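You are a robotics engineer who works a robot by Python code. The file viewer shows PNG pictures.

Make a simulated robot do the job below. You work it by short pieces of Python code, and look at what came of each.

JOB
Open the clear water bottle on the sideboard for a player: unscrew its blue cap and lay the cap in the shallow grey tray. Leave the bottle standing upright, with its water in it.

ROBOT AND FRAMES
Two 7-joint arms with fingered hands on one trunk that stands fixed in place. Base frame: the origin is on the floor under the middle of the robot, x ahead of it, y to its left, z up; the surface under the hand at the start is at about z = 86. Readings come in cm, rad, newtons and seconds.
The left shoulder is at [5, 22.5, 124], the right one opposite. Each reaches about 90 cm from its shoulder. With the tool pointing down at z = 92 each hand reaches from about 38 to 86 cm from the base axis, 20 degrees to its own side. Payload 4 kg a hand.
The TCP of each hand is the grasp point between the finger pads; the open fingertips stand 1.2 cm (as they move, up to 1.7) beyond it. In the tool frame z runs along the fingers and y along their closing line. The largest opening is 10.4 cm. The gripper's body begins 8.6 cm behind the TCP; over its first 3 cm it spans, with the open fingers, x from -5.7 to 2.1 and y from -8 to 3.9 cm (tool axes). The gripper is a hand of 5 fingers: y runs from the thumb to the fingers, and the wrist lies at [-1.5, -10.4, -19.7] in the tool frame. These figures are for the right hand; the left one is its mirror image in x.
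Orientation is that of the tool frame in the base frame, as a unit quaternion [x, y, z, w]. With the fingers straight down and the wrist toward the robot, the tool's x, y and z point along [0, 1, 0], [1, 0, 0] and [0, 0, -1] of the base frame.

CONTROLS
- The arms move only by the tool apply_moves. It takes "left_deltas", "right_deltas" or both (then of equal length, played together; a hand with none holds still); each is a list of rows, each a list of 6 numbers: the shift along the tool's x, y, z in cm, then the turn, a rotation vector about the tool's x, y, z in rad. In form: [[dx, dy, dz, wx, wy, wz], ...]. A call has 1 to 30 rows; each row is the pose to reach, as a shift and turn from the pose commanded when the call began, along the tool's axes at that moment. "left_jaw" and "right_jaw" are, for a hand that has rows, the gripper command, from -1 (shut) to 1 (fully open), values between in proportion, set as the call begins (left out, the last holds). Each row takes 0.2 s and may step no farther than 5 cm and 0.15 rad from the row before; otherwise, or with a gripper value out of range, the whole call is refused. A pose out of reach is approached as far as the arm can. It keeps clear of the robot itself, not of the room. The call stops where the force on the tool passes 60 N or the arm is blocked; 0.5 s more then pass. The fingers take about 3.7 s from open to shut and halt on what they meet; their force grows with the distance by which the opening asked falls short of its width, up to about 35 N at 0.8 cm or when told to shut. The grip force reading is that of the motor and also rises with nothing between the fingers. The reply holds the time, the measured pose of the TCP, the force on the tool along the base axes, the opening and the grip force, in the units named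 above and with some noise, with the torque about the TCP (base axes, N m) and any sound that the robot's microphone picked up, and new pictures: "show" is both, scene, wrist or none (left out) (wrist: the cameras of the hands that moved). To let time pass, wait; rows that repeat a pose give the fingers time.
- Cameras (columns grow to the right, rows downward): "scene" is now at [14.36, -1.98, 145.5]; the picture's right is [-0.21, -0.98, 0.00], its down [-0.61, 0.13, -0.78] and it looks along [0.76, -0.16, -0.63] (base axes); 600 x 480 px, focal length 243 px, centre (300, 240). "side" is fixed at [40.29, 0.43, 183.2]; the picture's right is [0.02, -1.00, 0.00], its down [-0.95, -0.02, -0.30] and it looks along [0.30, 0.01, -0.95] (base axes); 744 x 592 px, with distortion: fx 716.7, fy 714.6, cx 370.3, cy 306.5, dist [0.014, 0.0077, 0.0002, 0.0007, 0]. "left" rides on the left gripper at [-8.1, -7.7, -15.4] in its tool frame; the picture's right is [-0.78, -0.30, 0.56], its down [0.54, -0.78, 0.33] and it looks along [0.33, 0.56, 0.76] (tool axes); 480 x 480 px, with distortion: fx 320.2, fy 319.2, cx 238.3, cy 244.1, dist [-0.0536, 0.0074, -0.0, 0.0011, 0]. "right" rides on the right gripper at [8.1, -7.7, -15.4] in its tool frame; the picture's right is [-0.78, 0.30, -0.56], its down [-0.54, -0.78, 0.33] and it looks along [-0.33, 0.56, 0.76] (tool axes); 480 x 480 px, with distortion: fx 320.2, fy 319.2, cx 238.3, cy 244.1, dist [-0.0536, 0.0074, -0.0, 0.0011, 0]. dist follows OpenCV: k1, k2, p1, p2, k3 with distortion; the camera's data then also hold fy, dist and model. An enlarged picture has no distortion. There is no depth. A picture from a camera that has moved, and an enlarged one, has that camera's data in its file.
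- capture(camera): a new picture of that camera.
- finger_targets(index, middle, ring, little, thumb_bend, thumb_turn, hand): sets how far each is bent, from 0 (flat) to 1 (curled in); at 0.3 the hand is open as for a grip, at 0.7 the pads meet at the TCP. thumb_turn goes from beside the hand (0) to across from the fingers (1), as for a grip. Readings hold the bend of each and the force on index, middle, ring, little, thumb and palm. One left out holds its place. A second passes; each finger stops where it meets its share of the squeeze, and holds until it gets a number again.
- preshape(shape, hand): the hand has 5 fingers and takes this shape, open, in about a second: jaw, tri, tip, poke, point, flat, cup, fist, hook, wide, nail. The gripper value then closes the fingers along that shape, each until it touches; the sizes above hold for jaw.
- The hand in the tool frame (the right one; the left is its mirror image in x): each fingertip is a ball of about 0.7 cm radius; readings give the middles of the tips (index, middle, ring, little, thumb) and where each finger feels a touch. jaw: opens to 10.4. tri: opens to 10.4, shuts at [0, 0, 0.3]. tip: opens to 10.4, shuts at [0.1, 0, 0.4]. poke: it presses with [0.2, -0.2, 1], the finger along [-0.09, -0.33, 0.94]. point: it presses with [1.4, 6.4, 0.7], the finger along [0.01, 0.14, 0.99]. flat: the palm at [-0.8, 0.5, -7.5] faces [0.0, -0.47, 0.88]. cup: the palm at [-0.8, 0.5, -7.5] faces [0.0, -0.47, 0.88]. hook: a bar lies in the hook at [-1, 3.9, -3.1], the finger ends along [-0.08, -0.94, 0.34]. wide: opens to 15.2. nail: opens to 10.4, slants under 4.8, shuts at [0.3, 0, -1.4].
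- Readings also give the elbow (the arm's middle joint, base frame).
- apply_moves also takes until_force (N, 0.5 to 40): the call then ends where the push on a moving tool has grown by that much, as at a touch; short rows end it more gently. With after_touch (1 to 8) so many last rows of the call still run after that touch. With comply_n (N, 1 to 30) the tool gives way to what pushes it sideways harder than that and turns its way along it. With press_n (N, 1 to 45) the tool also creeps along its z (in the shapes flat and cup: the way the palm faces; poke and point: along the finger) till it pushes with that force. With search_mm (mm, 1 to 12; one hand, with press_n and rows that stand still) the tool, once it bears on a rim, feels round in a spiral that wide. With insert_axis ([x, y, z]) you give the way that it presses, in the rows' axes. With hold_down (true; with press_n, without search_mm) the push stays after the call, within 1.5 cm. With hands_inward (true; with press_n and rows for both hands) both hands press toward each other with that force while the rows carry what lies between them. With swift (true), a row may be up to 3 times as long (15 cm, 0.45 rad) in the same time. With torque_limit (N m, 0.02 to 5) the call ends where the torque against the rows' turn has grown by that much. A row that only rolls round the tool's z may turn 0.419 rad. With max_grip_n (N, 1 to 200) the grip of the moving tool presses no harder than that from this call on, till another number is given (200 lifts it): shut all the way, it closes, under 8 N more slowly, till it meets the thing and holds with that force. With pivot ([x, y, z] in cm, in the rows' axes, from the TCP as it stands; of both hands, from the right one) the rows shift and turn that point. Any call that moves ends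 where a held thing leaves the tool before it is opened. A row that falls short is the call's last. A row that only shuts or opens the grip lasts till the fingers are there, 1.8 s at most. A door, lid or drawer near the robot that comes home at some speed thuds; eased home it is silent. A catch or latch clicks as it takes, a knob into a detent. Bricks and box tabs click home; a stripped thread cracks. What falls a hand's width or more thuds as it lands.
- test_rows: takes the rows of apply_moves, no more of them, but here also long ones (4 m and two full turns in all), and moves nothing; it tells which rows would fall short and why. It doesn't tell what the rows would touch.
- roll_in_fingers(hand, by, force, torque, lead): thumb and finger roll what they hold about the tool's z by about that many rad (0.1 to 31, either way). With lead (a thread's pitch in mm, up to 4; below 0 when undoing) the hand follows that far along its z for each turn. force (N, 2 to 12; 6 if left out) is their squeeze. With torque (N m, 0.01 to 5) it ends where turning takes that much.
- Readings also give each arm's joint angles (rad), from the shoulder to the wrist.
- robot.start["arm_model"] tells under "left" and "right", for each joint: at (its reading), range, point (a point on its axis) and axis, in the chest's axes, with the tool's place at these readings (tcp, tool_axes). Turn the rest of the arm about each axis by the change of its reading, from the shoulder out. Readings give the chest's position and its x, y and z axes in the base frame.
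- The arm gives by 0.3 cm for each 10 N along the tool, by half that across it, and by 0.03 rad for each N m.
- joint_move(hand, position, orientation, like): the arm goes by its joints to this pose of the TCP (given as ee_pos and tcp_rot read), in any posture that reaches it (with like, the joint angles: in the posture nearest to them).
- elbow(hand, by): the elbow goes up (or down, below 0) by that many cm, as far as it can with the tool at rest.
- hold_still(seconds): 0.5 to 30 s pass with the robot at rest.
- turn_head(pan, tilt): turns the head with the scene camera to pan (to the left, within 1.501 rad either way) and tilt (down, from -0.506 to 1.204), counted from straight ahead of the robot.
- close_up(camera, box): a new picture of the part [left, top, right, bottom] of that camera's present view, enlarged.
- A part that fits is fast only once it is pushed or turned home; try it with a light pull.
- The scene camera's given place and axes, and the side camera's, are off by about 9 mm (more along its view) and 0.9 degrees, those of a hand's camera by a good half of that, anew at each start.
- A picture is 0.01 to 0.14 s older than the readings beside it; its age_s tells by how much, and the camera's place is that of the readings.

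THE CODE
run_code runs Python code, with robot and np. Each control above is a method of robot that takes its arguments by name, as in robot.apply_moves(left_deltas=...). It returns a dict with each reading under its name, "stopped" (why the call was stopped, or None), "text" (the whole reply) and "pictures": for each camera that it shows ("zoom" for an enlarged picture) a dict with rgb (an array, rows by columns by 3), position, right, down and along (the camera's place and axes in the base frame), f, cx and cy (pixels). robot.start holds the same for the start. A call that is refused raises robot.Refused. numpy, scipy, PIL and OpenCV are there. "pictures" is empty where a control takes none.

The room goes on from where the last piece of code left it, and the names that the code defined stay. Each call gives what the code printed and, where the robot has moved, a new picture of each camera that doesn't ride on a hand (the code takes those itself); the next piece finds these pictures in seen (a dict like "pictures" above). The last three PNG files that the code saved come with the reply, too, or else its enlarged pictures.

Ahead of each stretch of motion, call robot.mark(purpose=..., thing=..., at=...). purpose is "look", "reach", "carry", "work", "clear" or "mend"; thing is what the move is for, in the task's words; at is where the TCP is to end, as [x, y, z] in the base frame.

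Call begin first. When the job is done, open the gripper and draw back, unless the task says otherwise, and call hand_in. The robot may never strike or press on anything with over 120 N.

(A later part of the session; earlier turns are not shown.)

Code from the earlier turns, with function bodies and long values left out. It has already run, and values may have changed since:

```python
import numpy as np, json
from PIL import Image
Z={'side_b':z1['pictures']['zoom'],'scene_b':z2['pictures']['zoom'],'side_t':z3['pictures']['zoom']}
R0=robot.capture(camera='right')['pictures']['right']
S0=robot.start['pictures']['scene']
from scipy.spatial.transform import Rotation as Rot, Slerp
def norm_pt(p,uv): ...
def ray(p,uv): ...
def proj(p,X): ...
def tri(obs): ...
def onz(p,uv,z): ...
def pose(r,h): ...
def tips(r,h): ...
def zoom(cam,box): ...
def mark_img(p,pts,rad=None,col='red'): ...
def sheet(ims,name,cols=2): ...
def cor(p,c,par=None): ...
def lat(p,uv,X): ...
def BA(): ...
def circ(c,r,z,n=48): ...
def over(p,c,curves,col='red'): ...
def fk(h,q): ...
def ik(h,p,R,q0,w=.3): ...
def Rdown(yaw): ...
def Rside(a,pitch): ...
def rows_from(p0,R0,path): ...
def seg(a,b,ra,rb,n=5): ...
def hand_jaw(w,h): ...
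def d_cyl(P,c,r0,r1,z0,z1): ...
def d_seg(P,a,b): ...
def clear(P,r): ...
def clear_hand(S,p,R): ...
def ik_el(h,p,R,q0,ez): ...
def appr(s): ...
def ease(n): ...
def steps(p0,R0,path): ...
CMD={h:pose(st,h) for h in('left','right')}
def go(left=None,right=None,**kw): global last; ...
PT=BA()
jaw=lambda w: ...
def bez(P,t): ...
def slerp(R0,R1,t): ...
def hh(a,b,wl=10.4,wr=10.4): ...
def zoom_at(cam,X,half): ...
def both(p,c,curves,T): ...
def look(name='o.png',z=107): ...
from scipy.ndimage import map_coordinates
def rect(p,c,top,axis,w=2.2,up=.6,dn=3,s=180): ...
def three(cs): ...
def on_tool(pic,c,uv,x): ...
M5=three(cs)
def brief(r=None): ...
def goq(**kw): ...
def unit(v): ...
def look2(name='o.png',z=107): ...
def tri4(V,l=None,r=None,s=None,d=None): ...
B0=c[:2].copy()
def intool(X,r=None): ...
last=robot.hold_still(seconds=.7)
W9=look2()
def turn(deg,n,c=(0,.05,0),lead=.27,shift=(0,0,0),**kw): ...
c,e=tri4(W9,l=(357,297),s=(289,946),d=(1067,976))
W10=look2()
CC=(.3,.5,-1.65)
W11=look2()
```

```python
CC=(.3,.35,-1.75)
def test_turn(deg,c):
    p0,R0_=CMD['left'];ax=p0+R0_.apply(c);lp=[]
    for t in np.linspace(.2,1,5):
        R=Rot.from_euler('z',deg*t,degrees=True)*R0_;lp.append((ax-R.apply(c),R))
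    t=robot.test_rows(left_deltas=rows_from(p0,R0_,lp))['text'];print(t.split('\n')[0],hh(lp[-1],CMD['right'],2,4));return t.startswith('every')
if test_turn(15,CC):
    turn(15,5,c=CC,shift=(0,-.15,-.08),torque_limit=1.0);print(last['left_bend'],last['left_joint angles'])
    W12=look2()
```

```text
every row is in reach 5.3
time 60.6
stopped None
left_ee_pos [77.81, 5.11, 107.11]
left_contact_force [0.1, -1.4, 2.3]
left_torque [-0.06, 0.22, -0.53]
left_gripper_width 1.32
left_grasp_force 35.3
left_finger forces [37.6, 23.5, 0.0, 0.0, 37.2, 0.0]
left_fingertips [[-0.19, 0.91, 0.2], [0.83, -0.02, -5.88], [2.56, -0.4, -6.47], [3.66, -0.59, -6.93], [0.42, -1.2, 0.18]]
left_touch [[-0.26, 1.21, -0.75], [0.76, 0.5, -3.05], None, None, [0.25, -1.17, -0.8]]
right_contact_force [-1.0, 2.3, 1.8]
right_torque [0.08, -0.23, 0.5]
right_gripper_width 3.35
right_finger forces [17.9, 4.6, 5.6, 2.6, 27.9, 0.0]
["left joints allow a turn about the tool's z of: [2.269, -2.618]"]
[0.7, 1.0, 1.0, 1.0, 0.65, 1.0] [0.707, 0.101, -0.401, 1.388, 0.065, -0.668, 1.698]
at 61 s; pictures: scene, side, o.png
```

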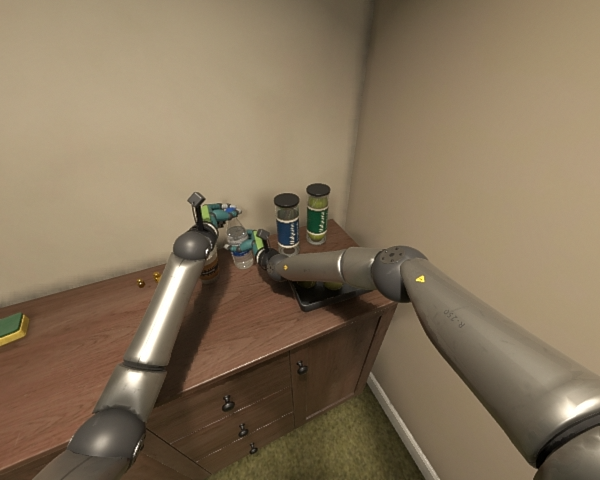

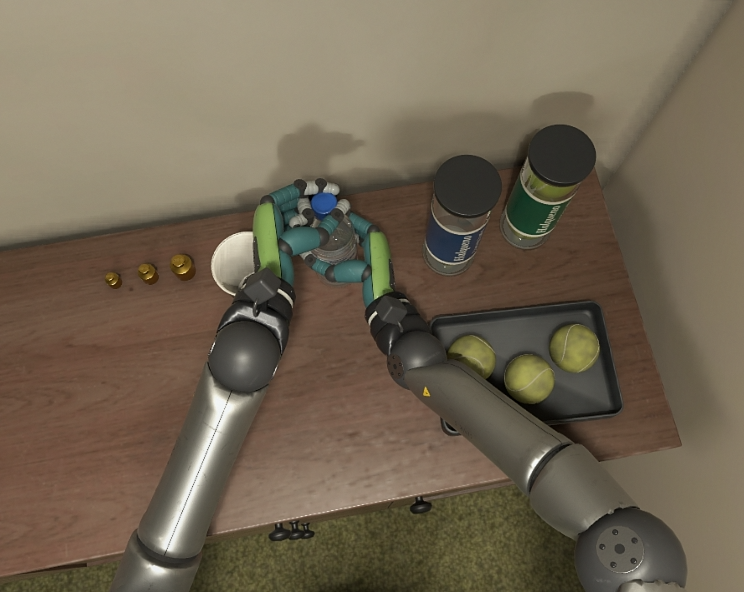

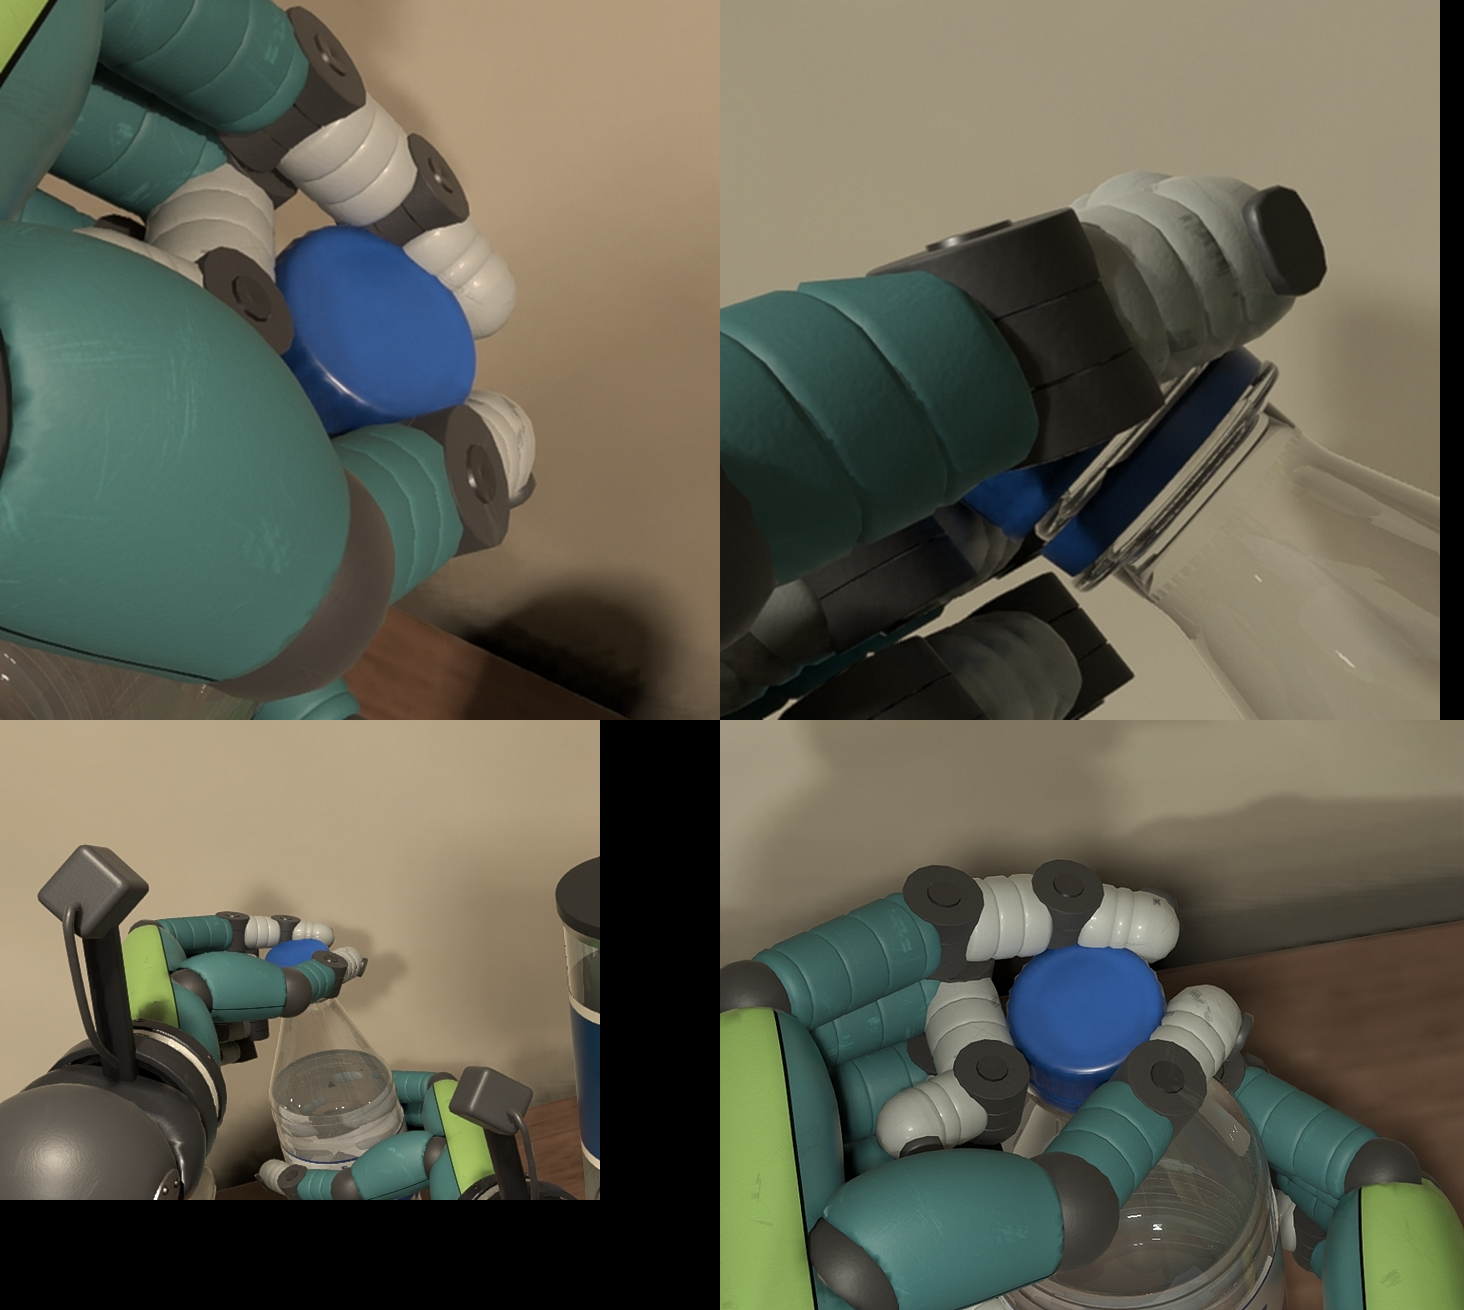

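```python
def crop(p,box,s,gain=1):
    a=np.clip(p['rgb'].astype(float)*gain,0,255).astype(np.uint8)
    im=Image.fromarray(a).crop(box);return im.resize((im.width*s,im.height*s),Image.LANCZOS)
sheet([crop(W[0],(160,140,330,300),4,1.6) for W in(W9,W10,W11,W12)],'a.png')
sheet([crop(W[3],(250,180,470,400),3,1.4) for W in(W9,W10,W11,W12)],'b.png')
LB=zoom_at('scene',np.array([*B0,97]),42)
sheet([crop(x,(200,180,440,440),3) for x in(M5[0],LB)],'c.png')
```

```text
at 61 s; pictures: a.png, b.png, c.png
```

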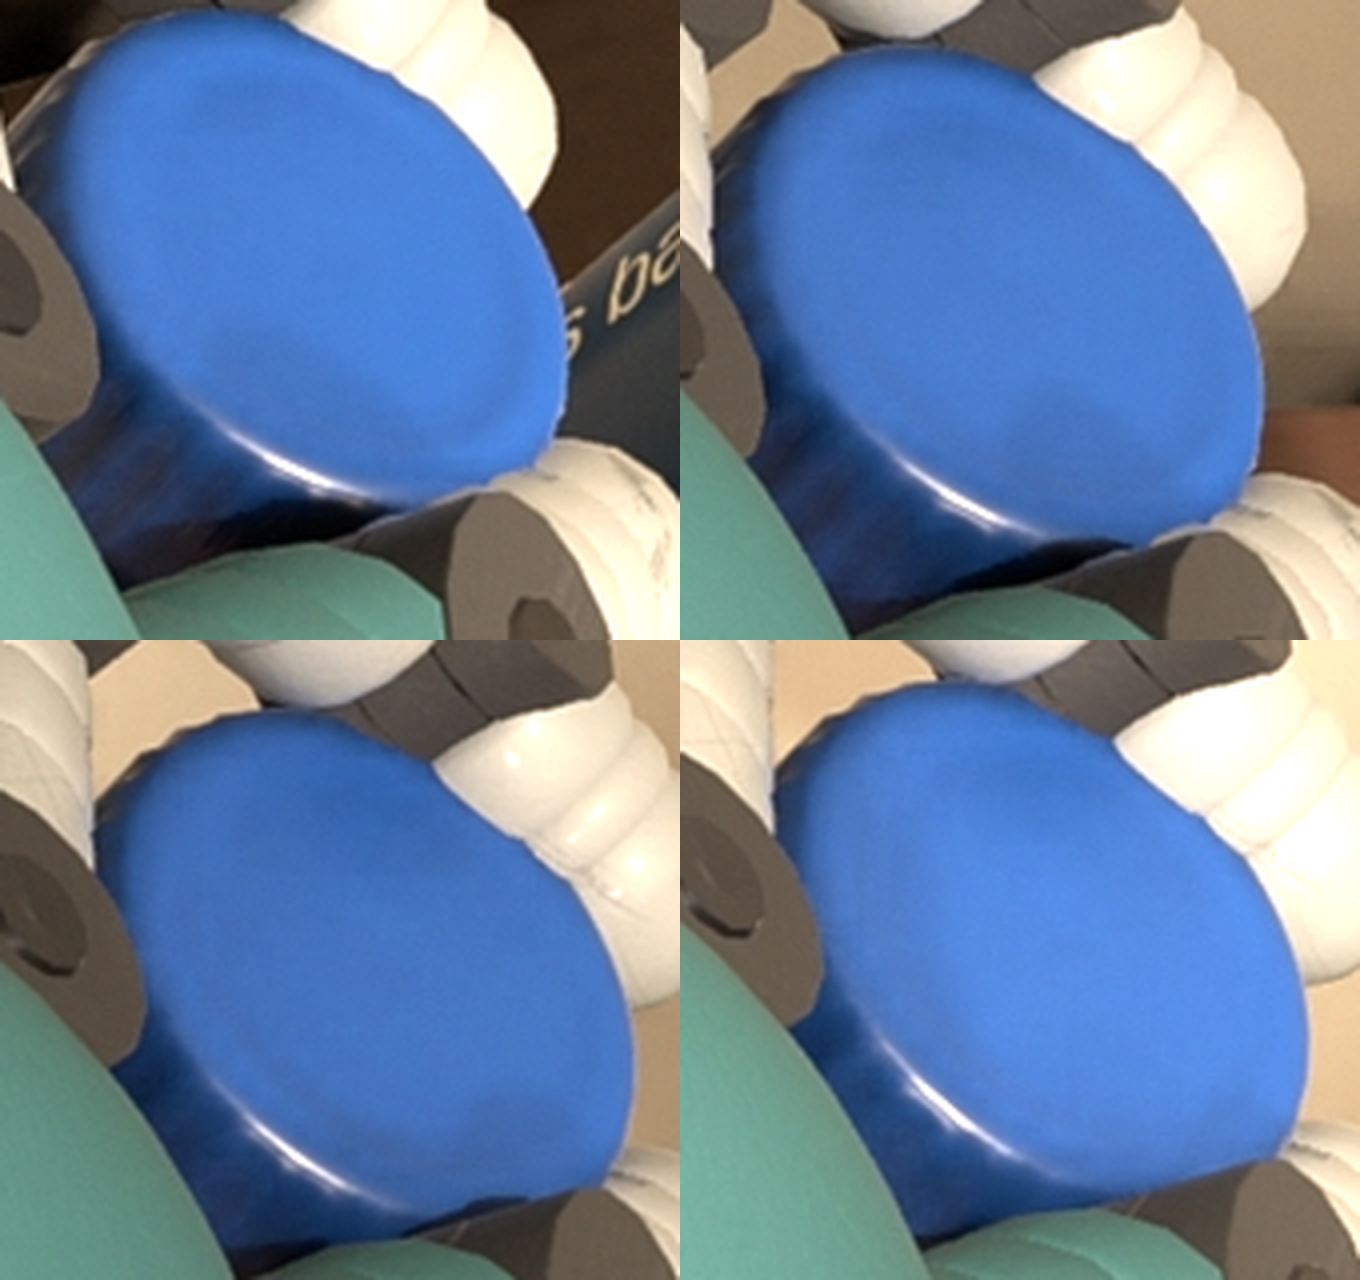

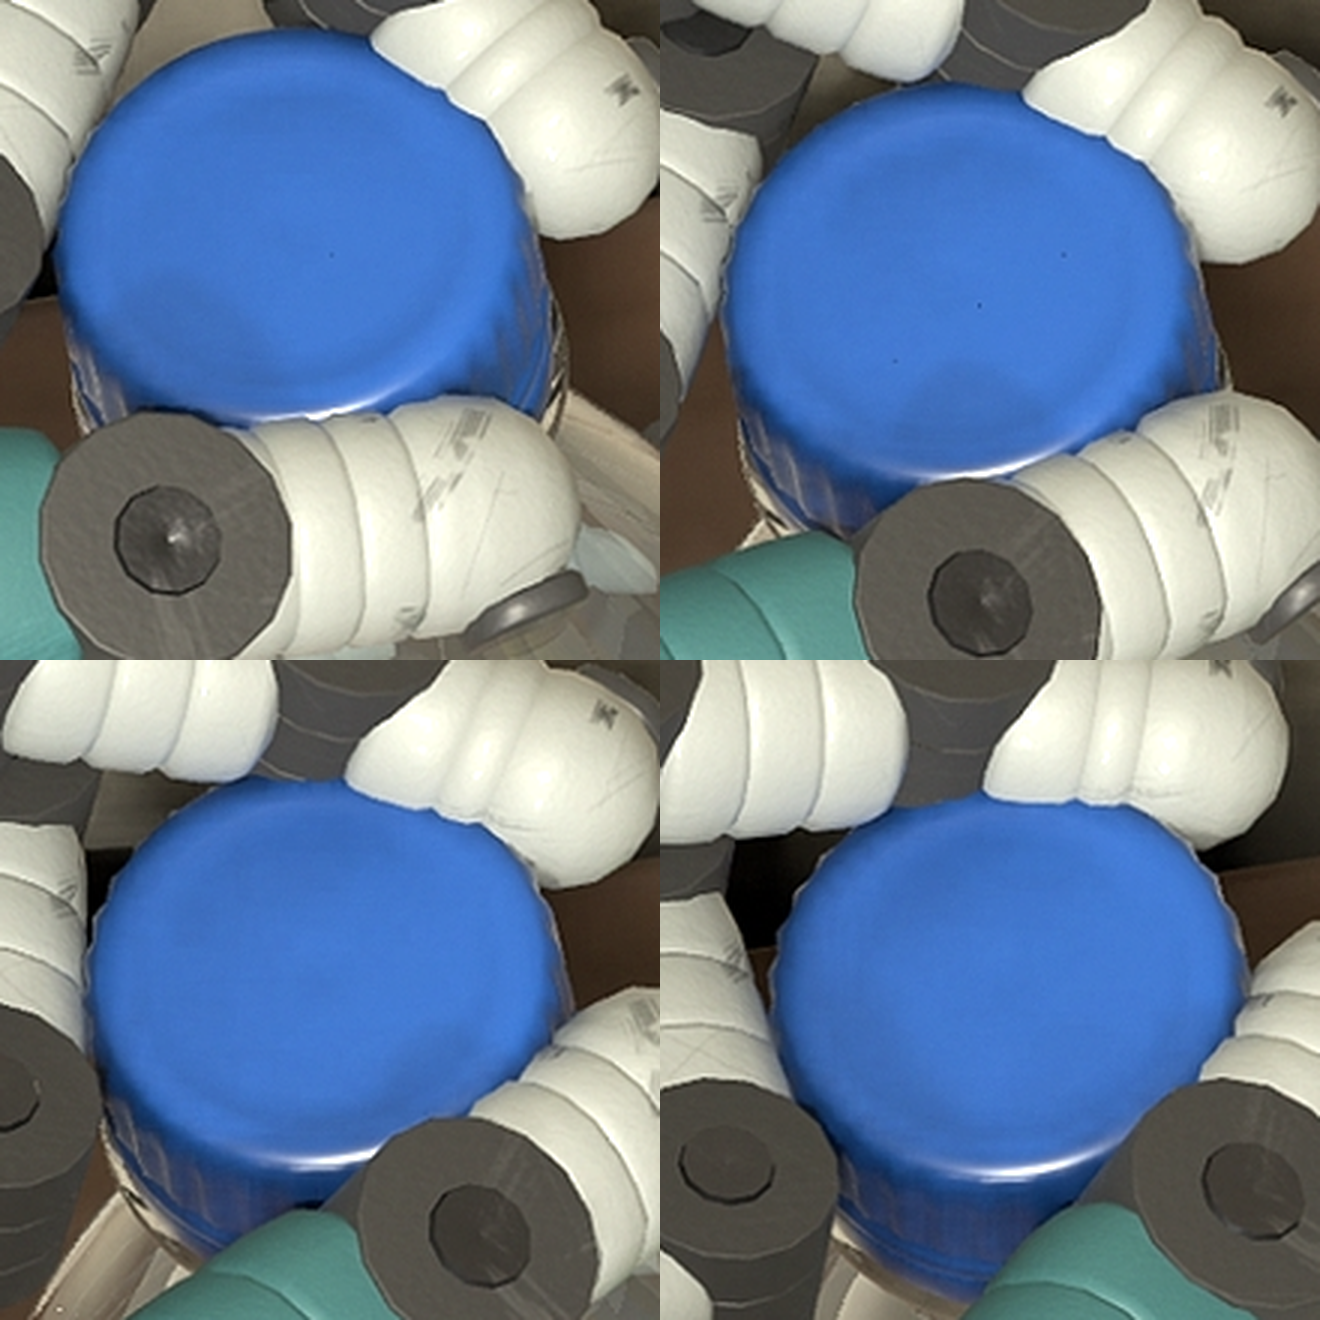

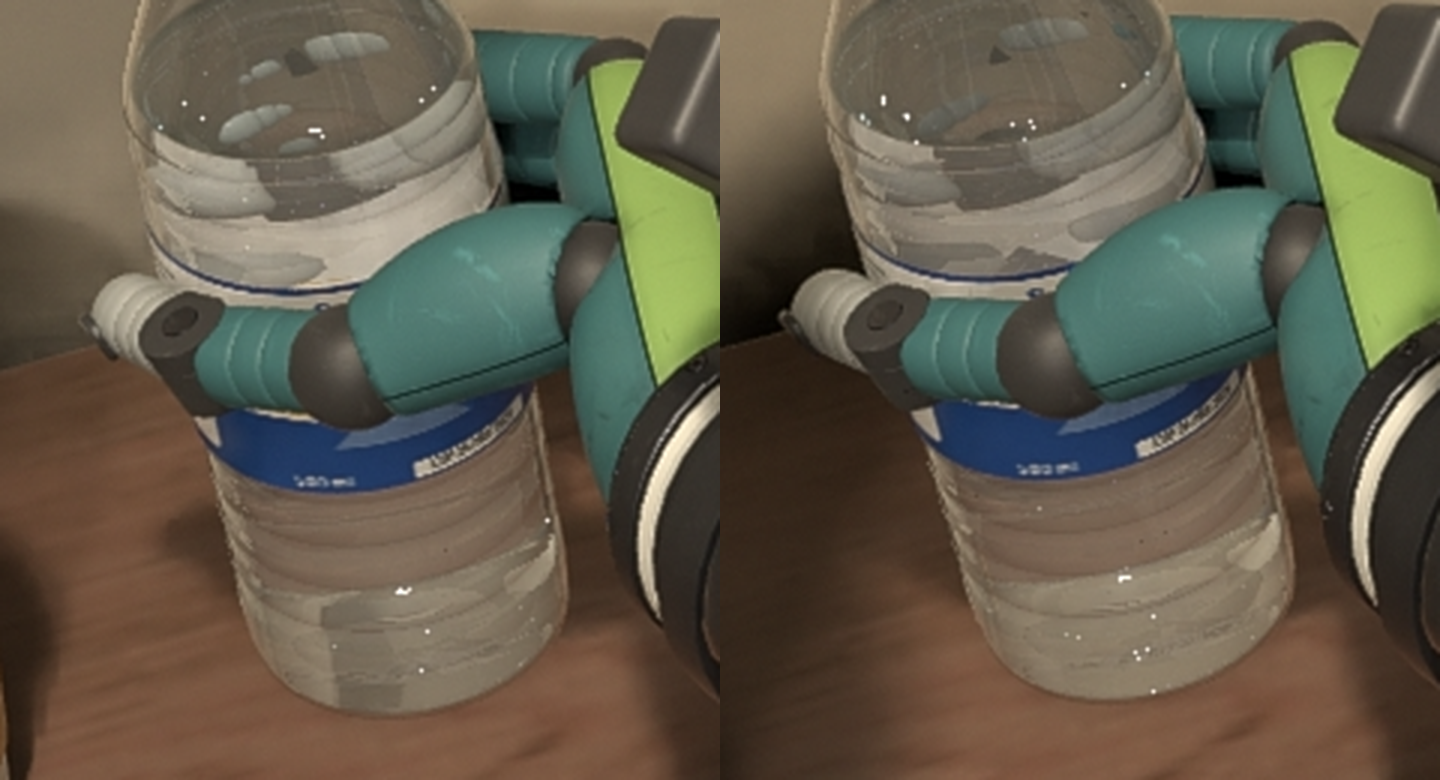

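```python
from scipy.ndimage import gaussian_filter
def unwrap(p,c,cen,az0,az1,r=1.53,z0=.05,z1=-1.5,sx=10,sy=100):
    q=cor(p,c);A,Hh=np.meshgrid(np.radians(np.arange(az0,az1,1/sx)),np.arange(z0,z1,-1/sy))
    X=np.stack([cen[0]+r*np.cos(A),cen[1]+r*np.sin(A),cen[2]+Hh],-1)-q['position']
    z=X@q['along'];u=X@q['right']/z*q['f']+q['cx'];v=X@q['down']/z*q['f']+q['cy']
    return np.stack([map_coordinates(p['rgb'][...,k].astype(float),[v,u],order=3) for k in range(3)],-1)
def enh(a):
    g=a[...,0]-.35*a[...,2];g=gaussian_filter(g,(8,4));g=g-gaussian_filter(g,(3,60));return Image.fromarray(np.clip(128+g*22,0,255).astype(np.uint8)).convert('RGB')
ims=[]
for W,uv in((W9,(250+289/3,180+228/3)),(W10,(250+295/3,180+285/3)),(W11,(250+320/3,180+313/3)),(W12,(250+348/3,180+323/3))):
    cen=onz(cor(W[3],'side'),uv,107.7);a=unwrap(W[3],'side',cen,100,260)
    ims+=[Image.fromarray(np.clip(a*1.6,0,255).astype(np.uint8)),enh(a)]
sheet(ims,'a.png',cols=1)
sheet([crop(W11[0],(175,150,245,205),10,1.6),crop(W12[0],(175,143,245,198),10,1.6),crop(W11[3],(270,300,350,363),9,1.8),crop(W12[3],(279,303,359,366),9,1.8)],'b.png')
```

```text
at 61 s; pictures: a.png, b.png
```

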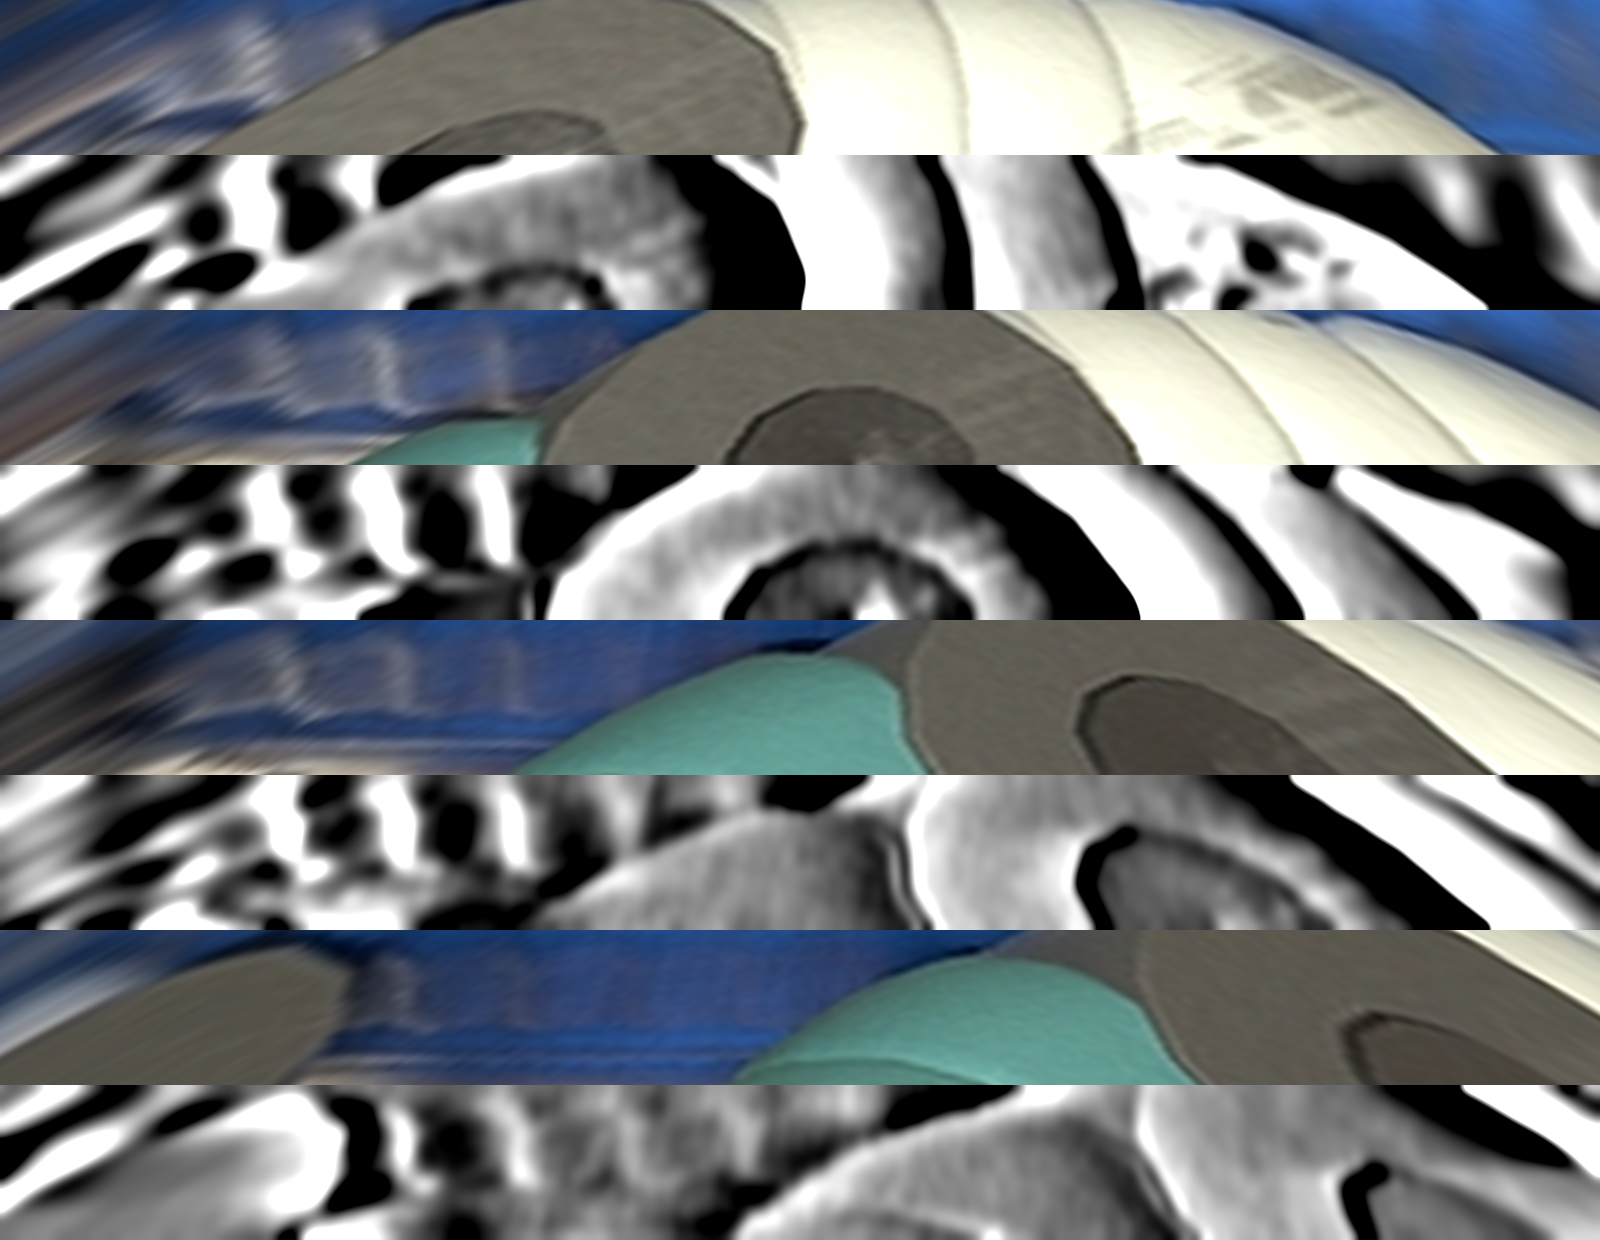

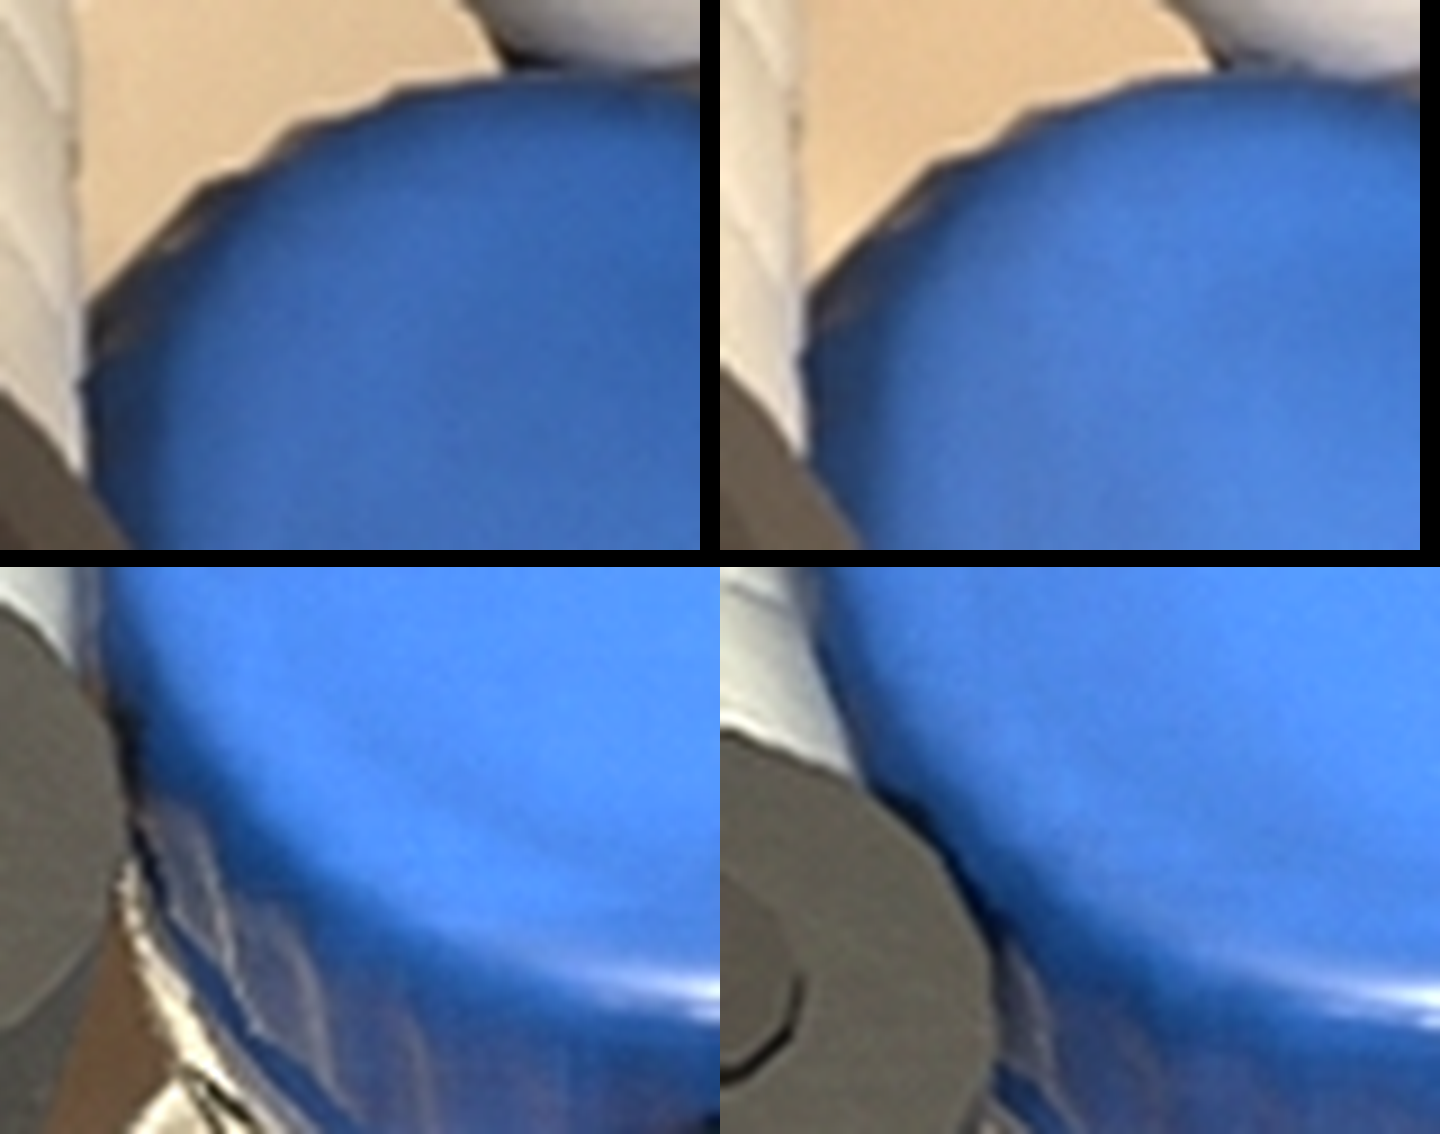

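```python
CC=(.3,.15,-1.7)
G12=zoom_at('right',np.array([77.0,6.6,106.0]),55)
if test_turn(7,CC):
    turn(7,3,c=CC,torque_limit=1.0)
    W13=look2()
    G13=zoom_at('right',np.array([77.0,6.6,106.0]),55)
    sheet([crop(W[3],(250,180,470,400),3,1.6) for W in(W12,W13)]+[crop(W[0],(160,140,330,300),4,1.6) for W in(W12,W13)],'b.png')
```

```text
every row is in reach 4.4
time 61.7
stopped None
left_ee_pos [78.04, 5.27, 107.13]
left_contact_force [2.0, -0.5, 3.0]
left_torque [0.0, 0.14, -0.04]
left_gripper_width 1.29
left_grasp_force 34.9
left_finger forces [33.2, 26.8, 0.0, 0.0, 39.2, 0.0]
left_fingertips [[-0.34, 0.92, 0.22], [0.85, -0.14, -5.99], [2.56, -0.4, -6.47], [3.66, -0.59, -6.93], [0.31, -1.2, 0.2]]
left_touch [[-0.23, 1.28, -0.7], [0.79, 0.82, -3.0], None, None, [0.26, -1.2, -1.04]]
right_contact_force [-3.6, 1.1, 0.2]
right_torque [-0.04, -0.31, -0.01]
right_gripper_width 3.37
right_finger forces [15.2, 3.4, 4.6, 2.8, 30.2, 0.0]
["left joints allow a turn about the tool's z of: [5.934, -2.618]"]
at 62 s; pictures: scene, side, o.png, b.png
```

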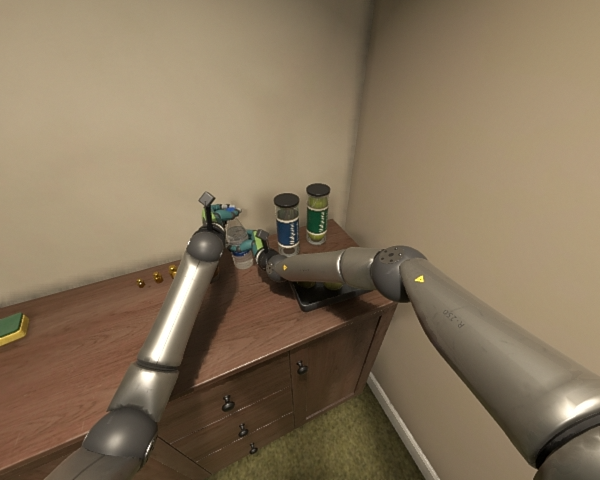

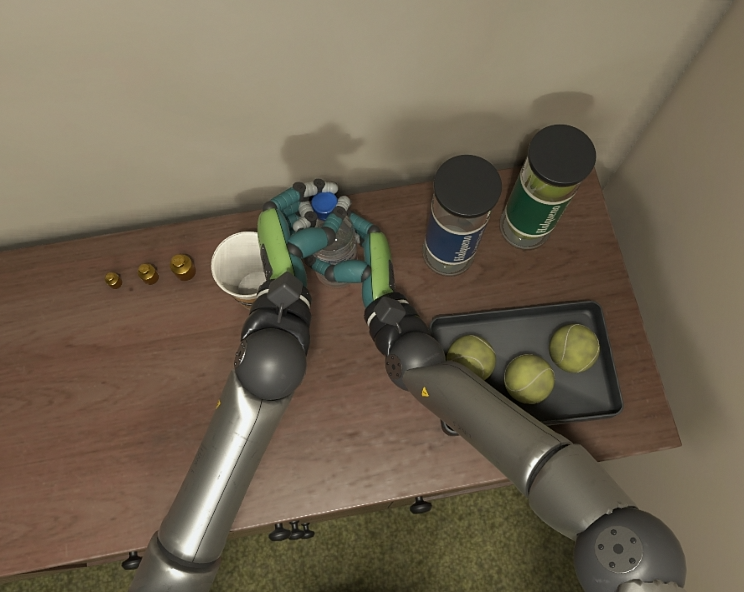

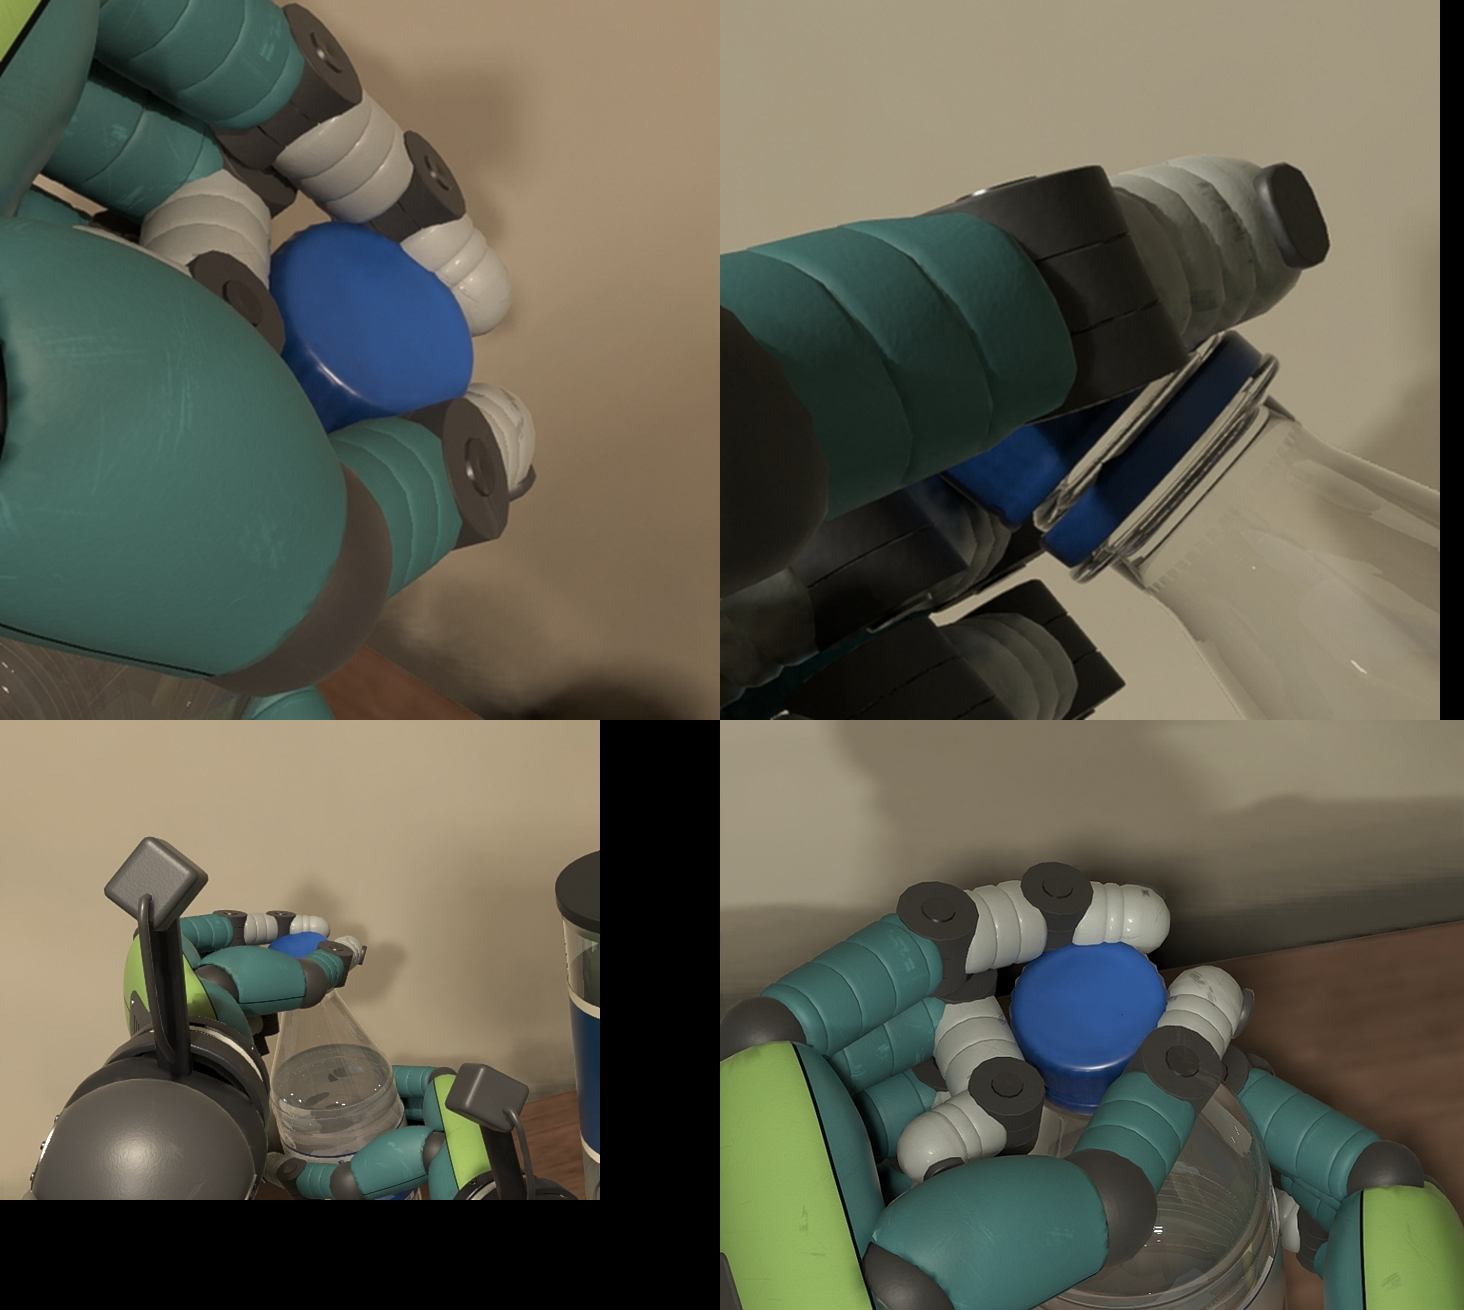

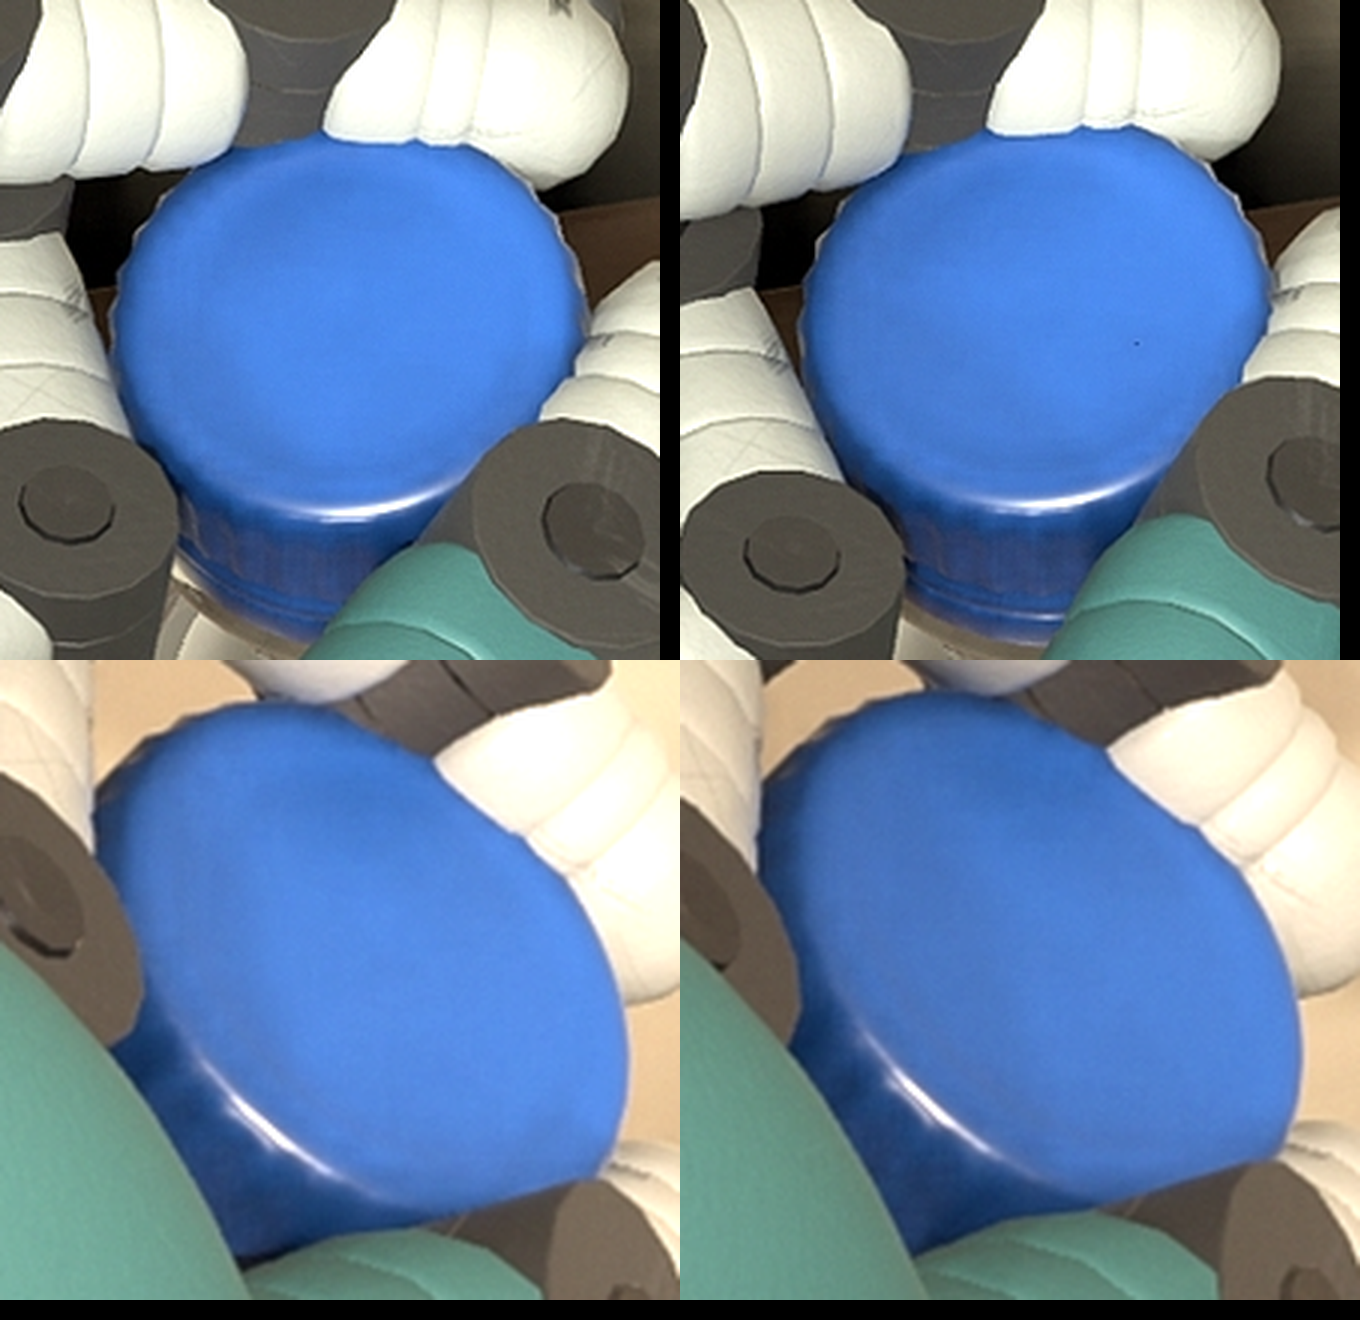

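```python
def hand_tip(w):
    d=(w-3)/2;S=[]
    S+=seg((0,2.2+d,.38),(-.2,3.15+d*.85,-.95),.72,.9,3)+seg((-.2,3.15+d*.85,-.95),(-.45,3.8+d*.55,-3.35),.9,1.05,3)+seg((-.45,3.8+d*.55,-3.35),(-.8,2.8,-7.8),1.05,1)
    S+=seg((0,-2.3-d,.33),(0,-3.3-d*.85,-1.65),.92,1.15,3)+seg((0,-3.3-d*.85,-1.65),(0,-3.9-d*.45,-5.2),1.15,1.2,4)+seg((0,-3.9-d*.45,-5.2),(0,-2.9,-7.6),1.2,1.85,3)
    for a,b,c in(((.95,3.15,-3),(.9,.4,-2.9),(.9,-.45,-4.5)),((2.7,2.7,-3.6),(2.6,.1,-3.7),(2.5,-.7,-5.3)),((4.3,2,-4.8),(3.9,-.1,-4.7),(3.65,-.85,-6))):
        S+=seg(a,b,1.,.9,3)+seg(b,c,.9,.75,2)+seg(a,(a[0],2.6,-8),1,1,3)
    for x in(-.3,1.7,3.8):S+=seg((x,2,-8.7),(x,-4,-12.5),1.9,2.4)
    S+=seg((1.5,-5.5,-13.3),(1.5,-10.4,-19.7),3.8,4.5)+seg((-2,-7.7,-15.4),(-8.1,-8.2,-16.2),1.2,2.5)
    return np.array(S)
T=cor(Z['side_t'],'side')
RIM=np.array([onz(T,uv,88.7) for uv in[(58,143),(590,88),(668,445),(108,510)]])
FL=np.array([onz(T,uv,86.4) for uv in[(80,185),(555,132),(628,435),(120,490)]]);print(RIM,FL)
for b,uv in(('b1',(190,277)),('b2',(370,338)),('b3',(509,243))):PT[b]=onz(T,uv,89.75);print(PT[b])
eu=unit(RIM[2]-RIM[3]);ev=np.array([-eu[1],eu[0],0]);O=RIM[3].copy();O[2]=0
print(eu,ev,[((PT[b]-O)@eu,(PT[b]-O)@ev) for b in('b1','b2','b3')],[((f-O)@eu,(f-O)@ev) for f in FL],(RIM[1]-O)@eu,(RIM[1]-O)@ev)
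TS=zoom('scene',[275,235,385,323]);TD=zoom('side',[420,310,580,437])
sheet([Image.fromarray(TS['rgb']),Image.fromarray(TD['rgb']),crop(S0,(275,240,385,320),6),crop(R0,(0,255,180,415),4)],'o.png')
```

```text
[[ 69.33  -7.2   88.7 ]
 [ 72.61 -31.09  88.7 ]
 [ 56.59 -33.29  88.7 ]
 [ 53.15  -9.37  88.7 ]] [[ 68.08  -8.39  86.4 ]
 [ 71.22 -30.1   86.4 ]
 [ 57.38 -32.39  86.4 ]
 [ 54.35 -10.13  86.4 ]]
[ 63.11 -12.84  89.75]
[ 60.65 -20.52  89.75]
[ 65.03 -26.72  89.75]
[ 0.14 -0.99  0.  ] [0.99 0.14 0.  ] [(np.float64(4.854970977614761), np.float64(9.367220072057606)), (np.float64(12.099751835759049), np.float64(5.837282956912344)), (np.float64(18.866164436551912), np.float64(9.287773452442277))] [(np.float64(1.1514286384377297), np.float64(14.918482331993118)), (np.float64(23.092575853044604), np.float64(14.943801886151704)), (np.float64(23.38945847369379), np.float64(0.9128843846806652)), (np.float64(0.9205611316623009), np.float64(1.077077456744268))] 24.267095251290407 16.16998249627651
at 62 s; pictures: o.png
```

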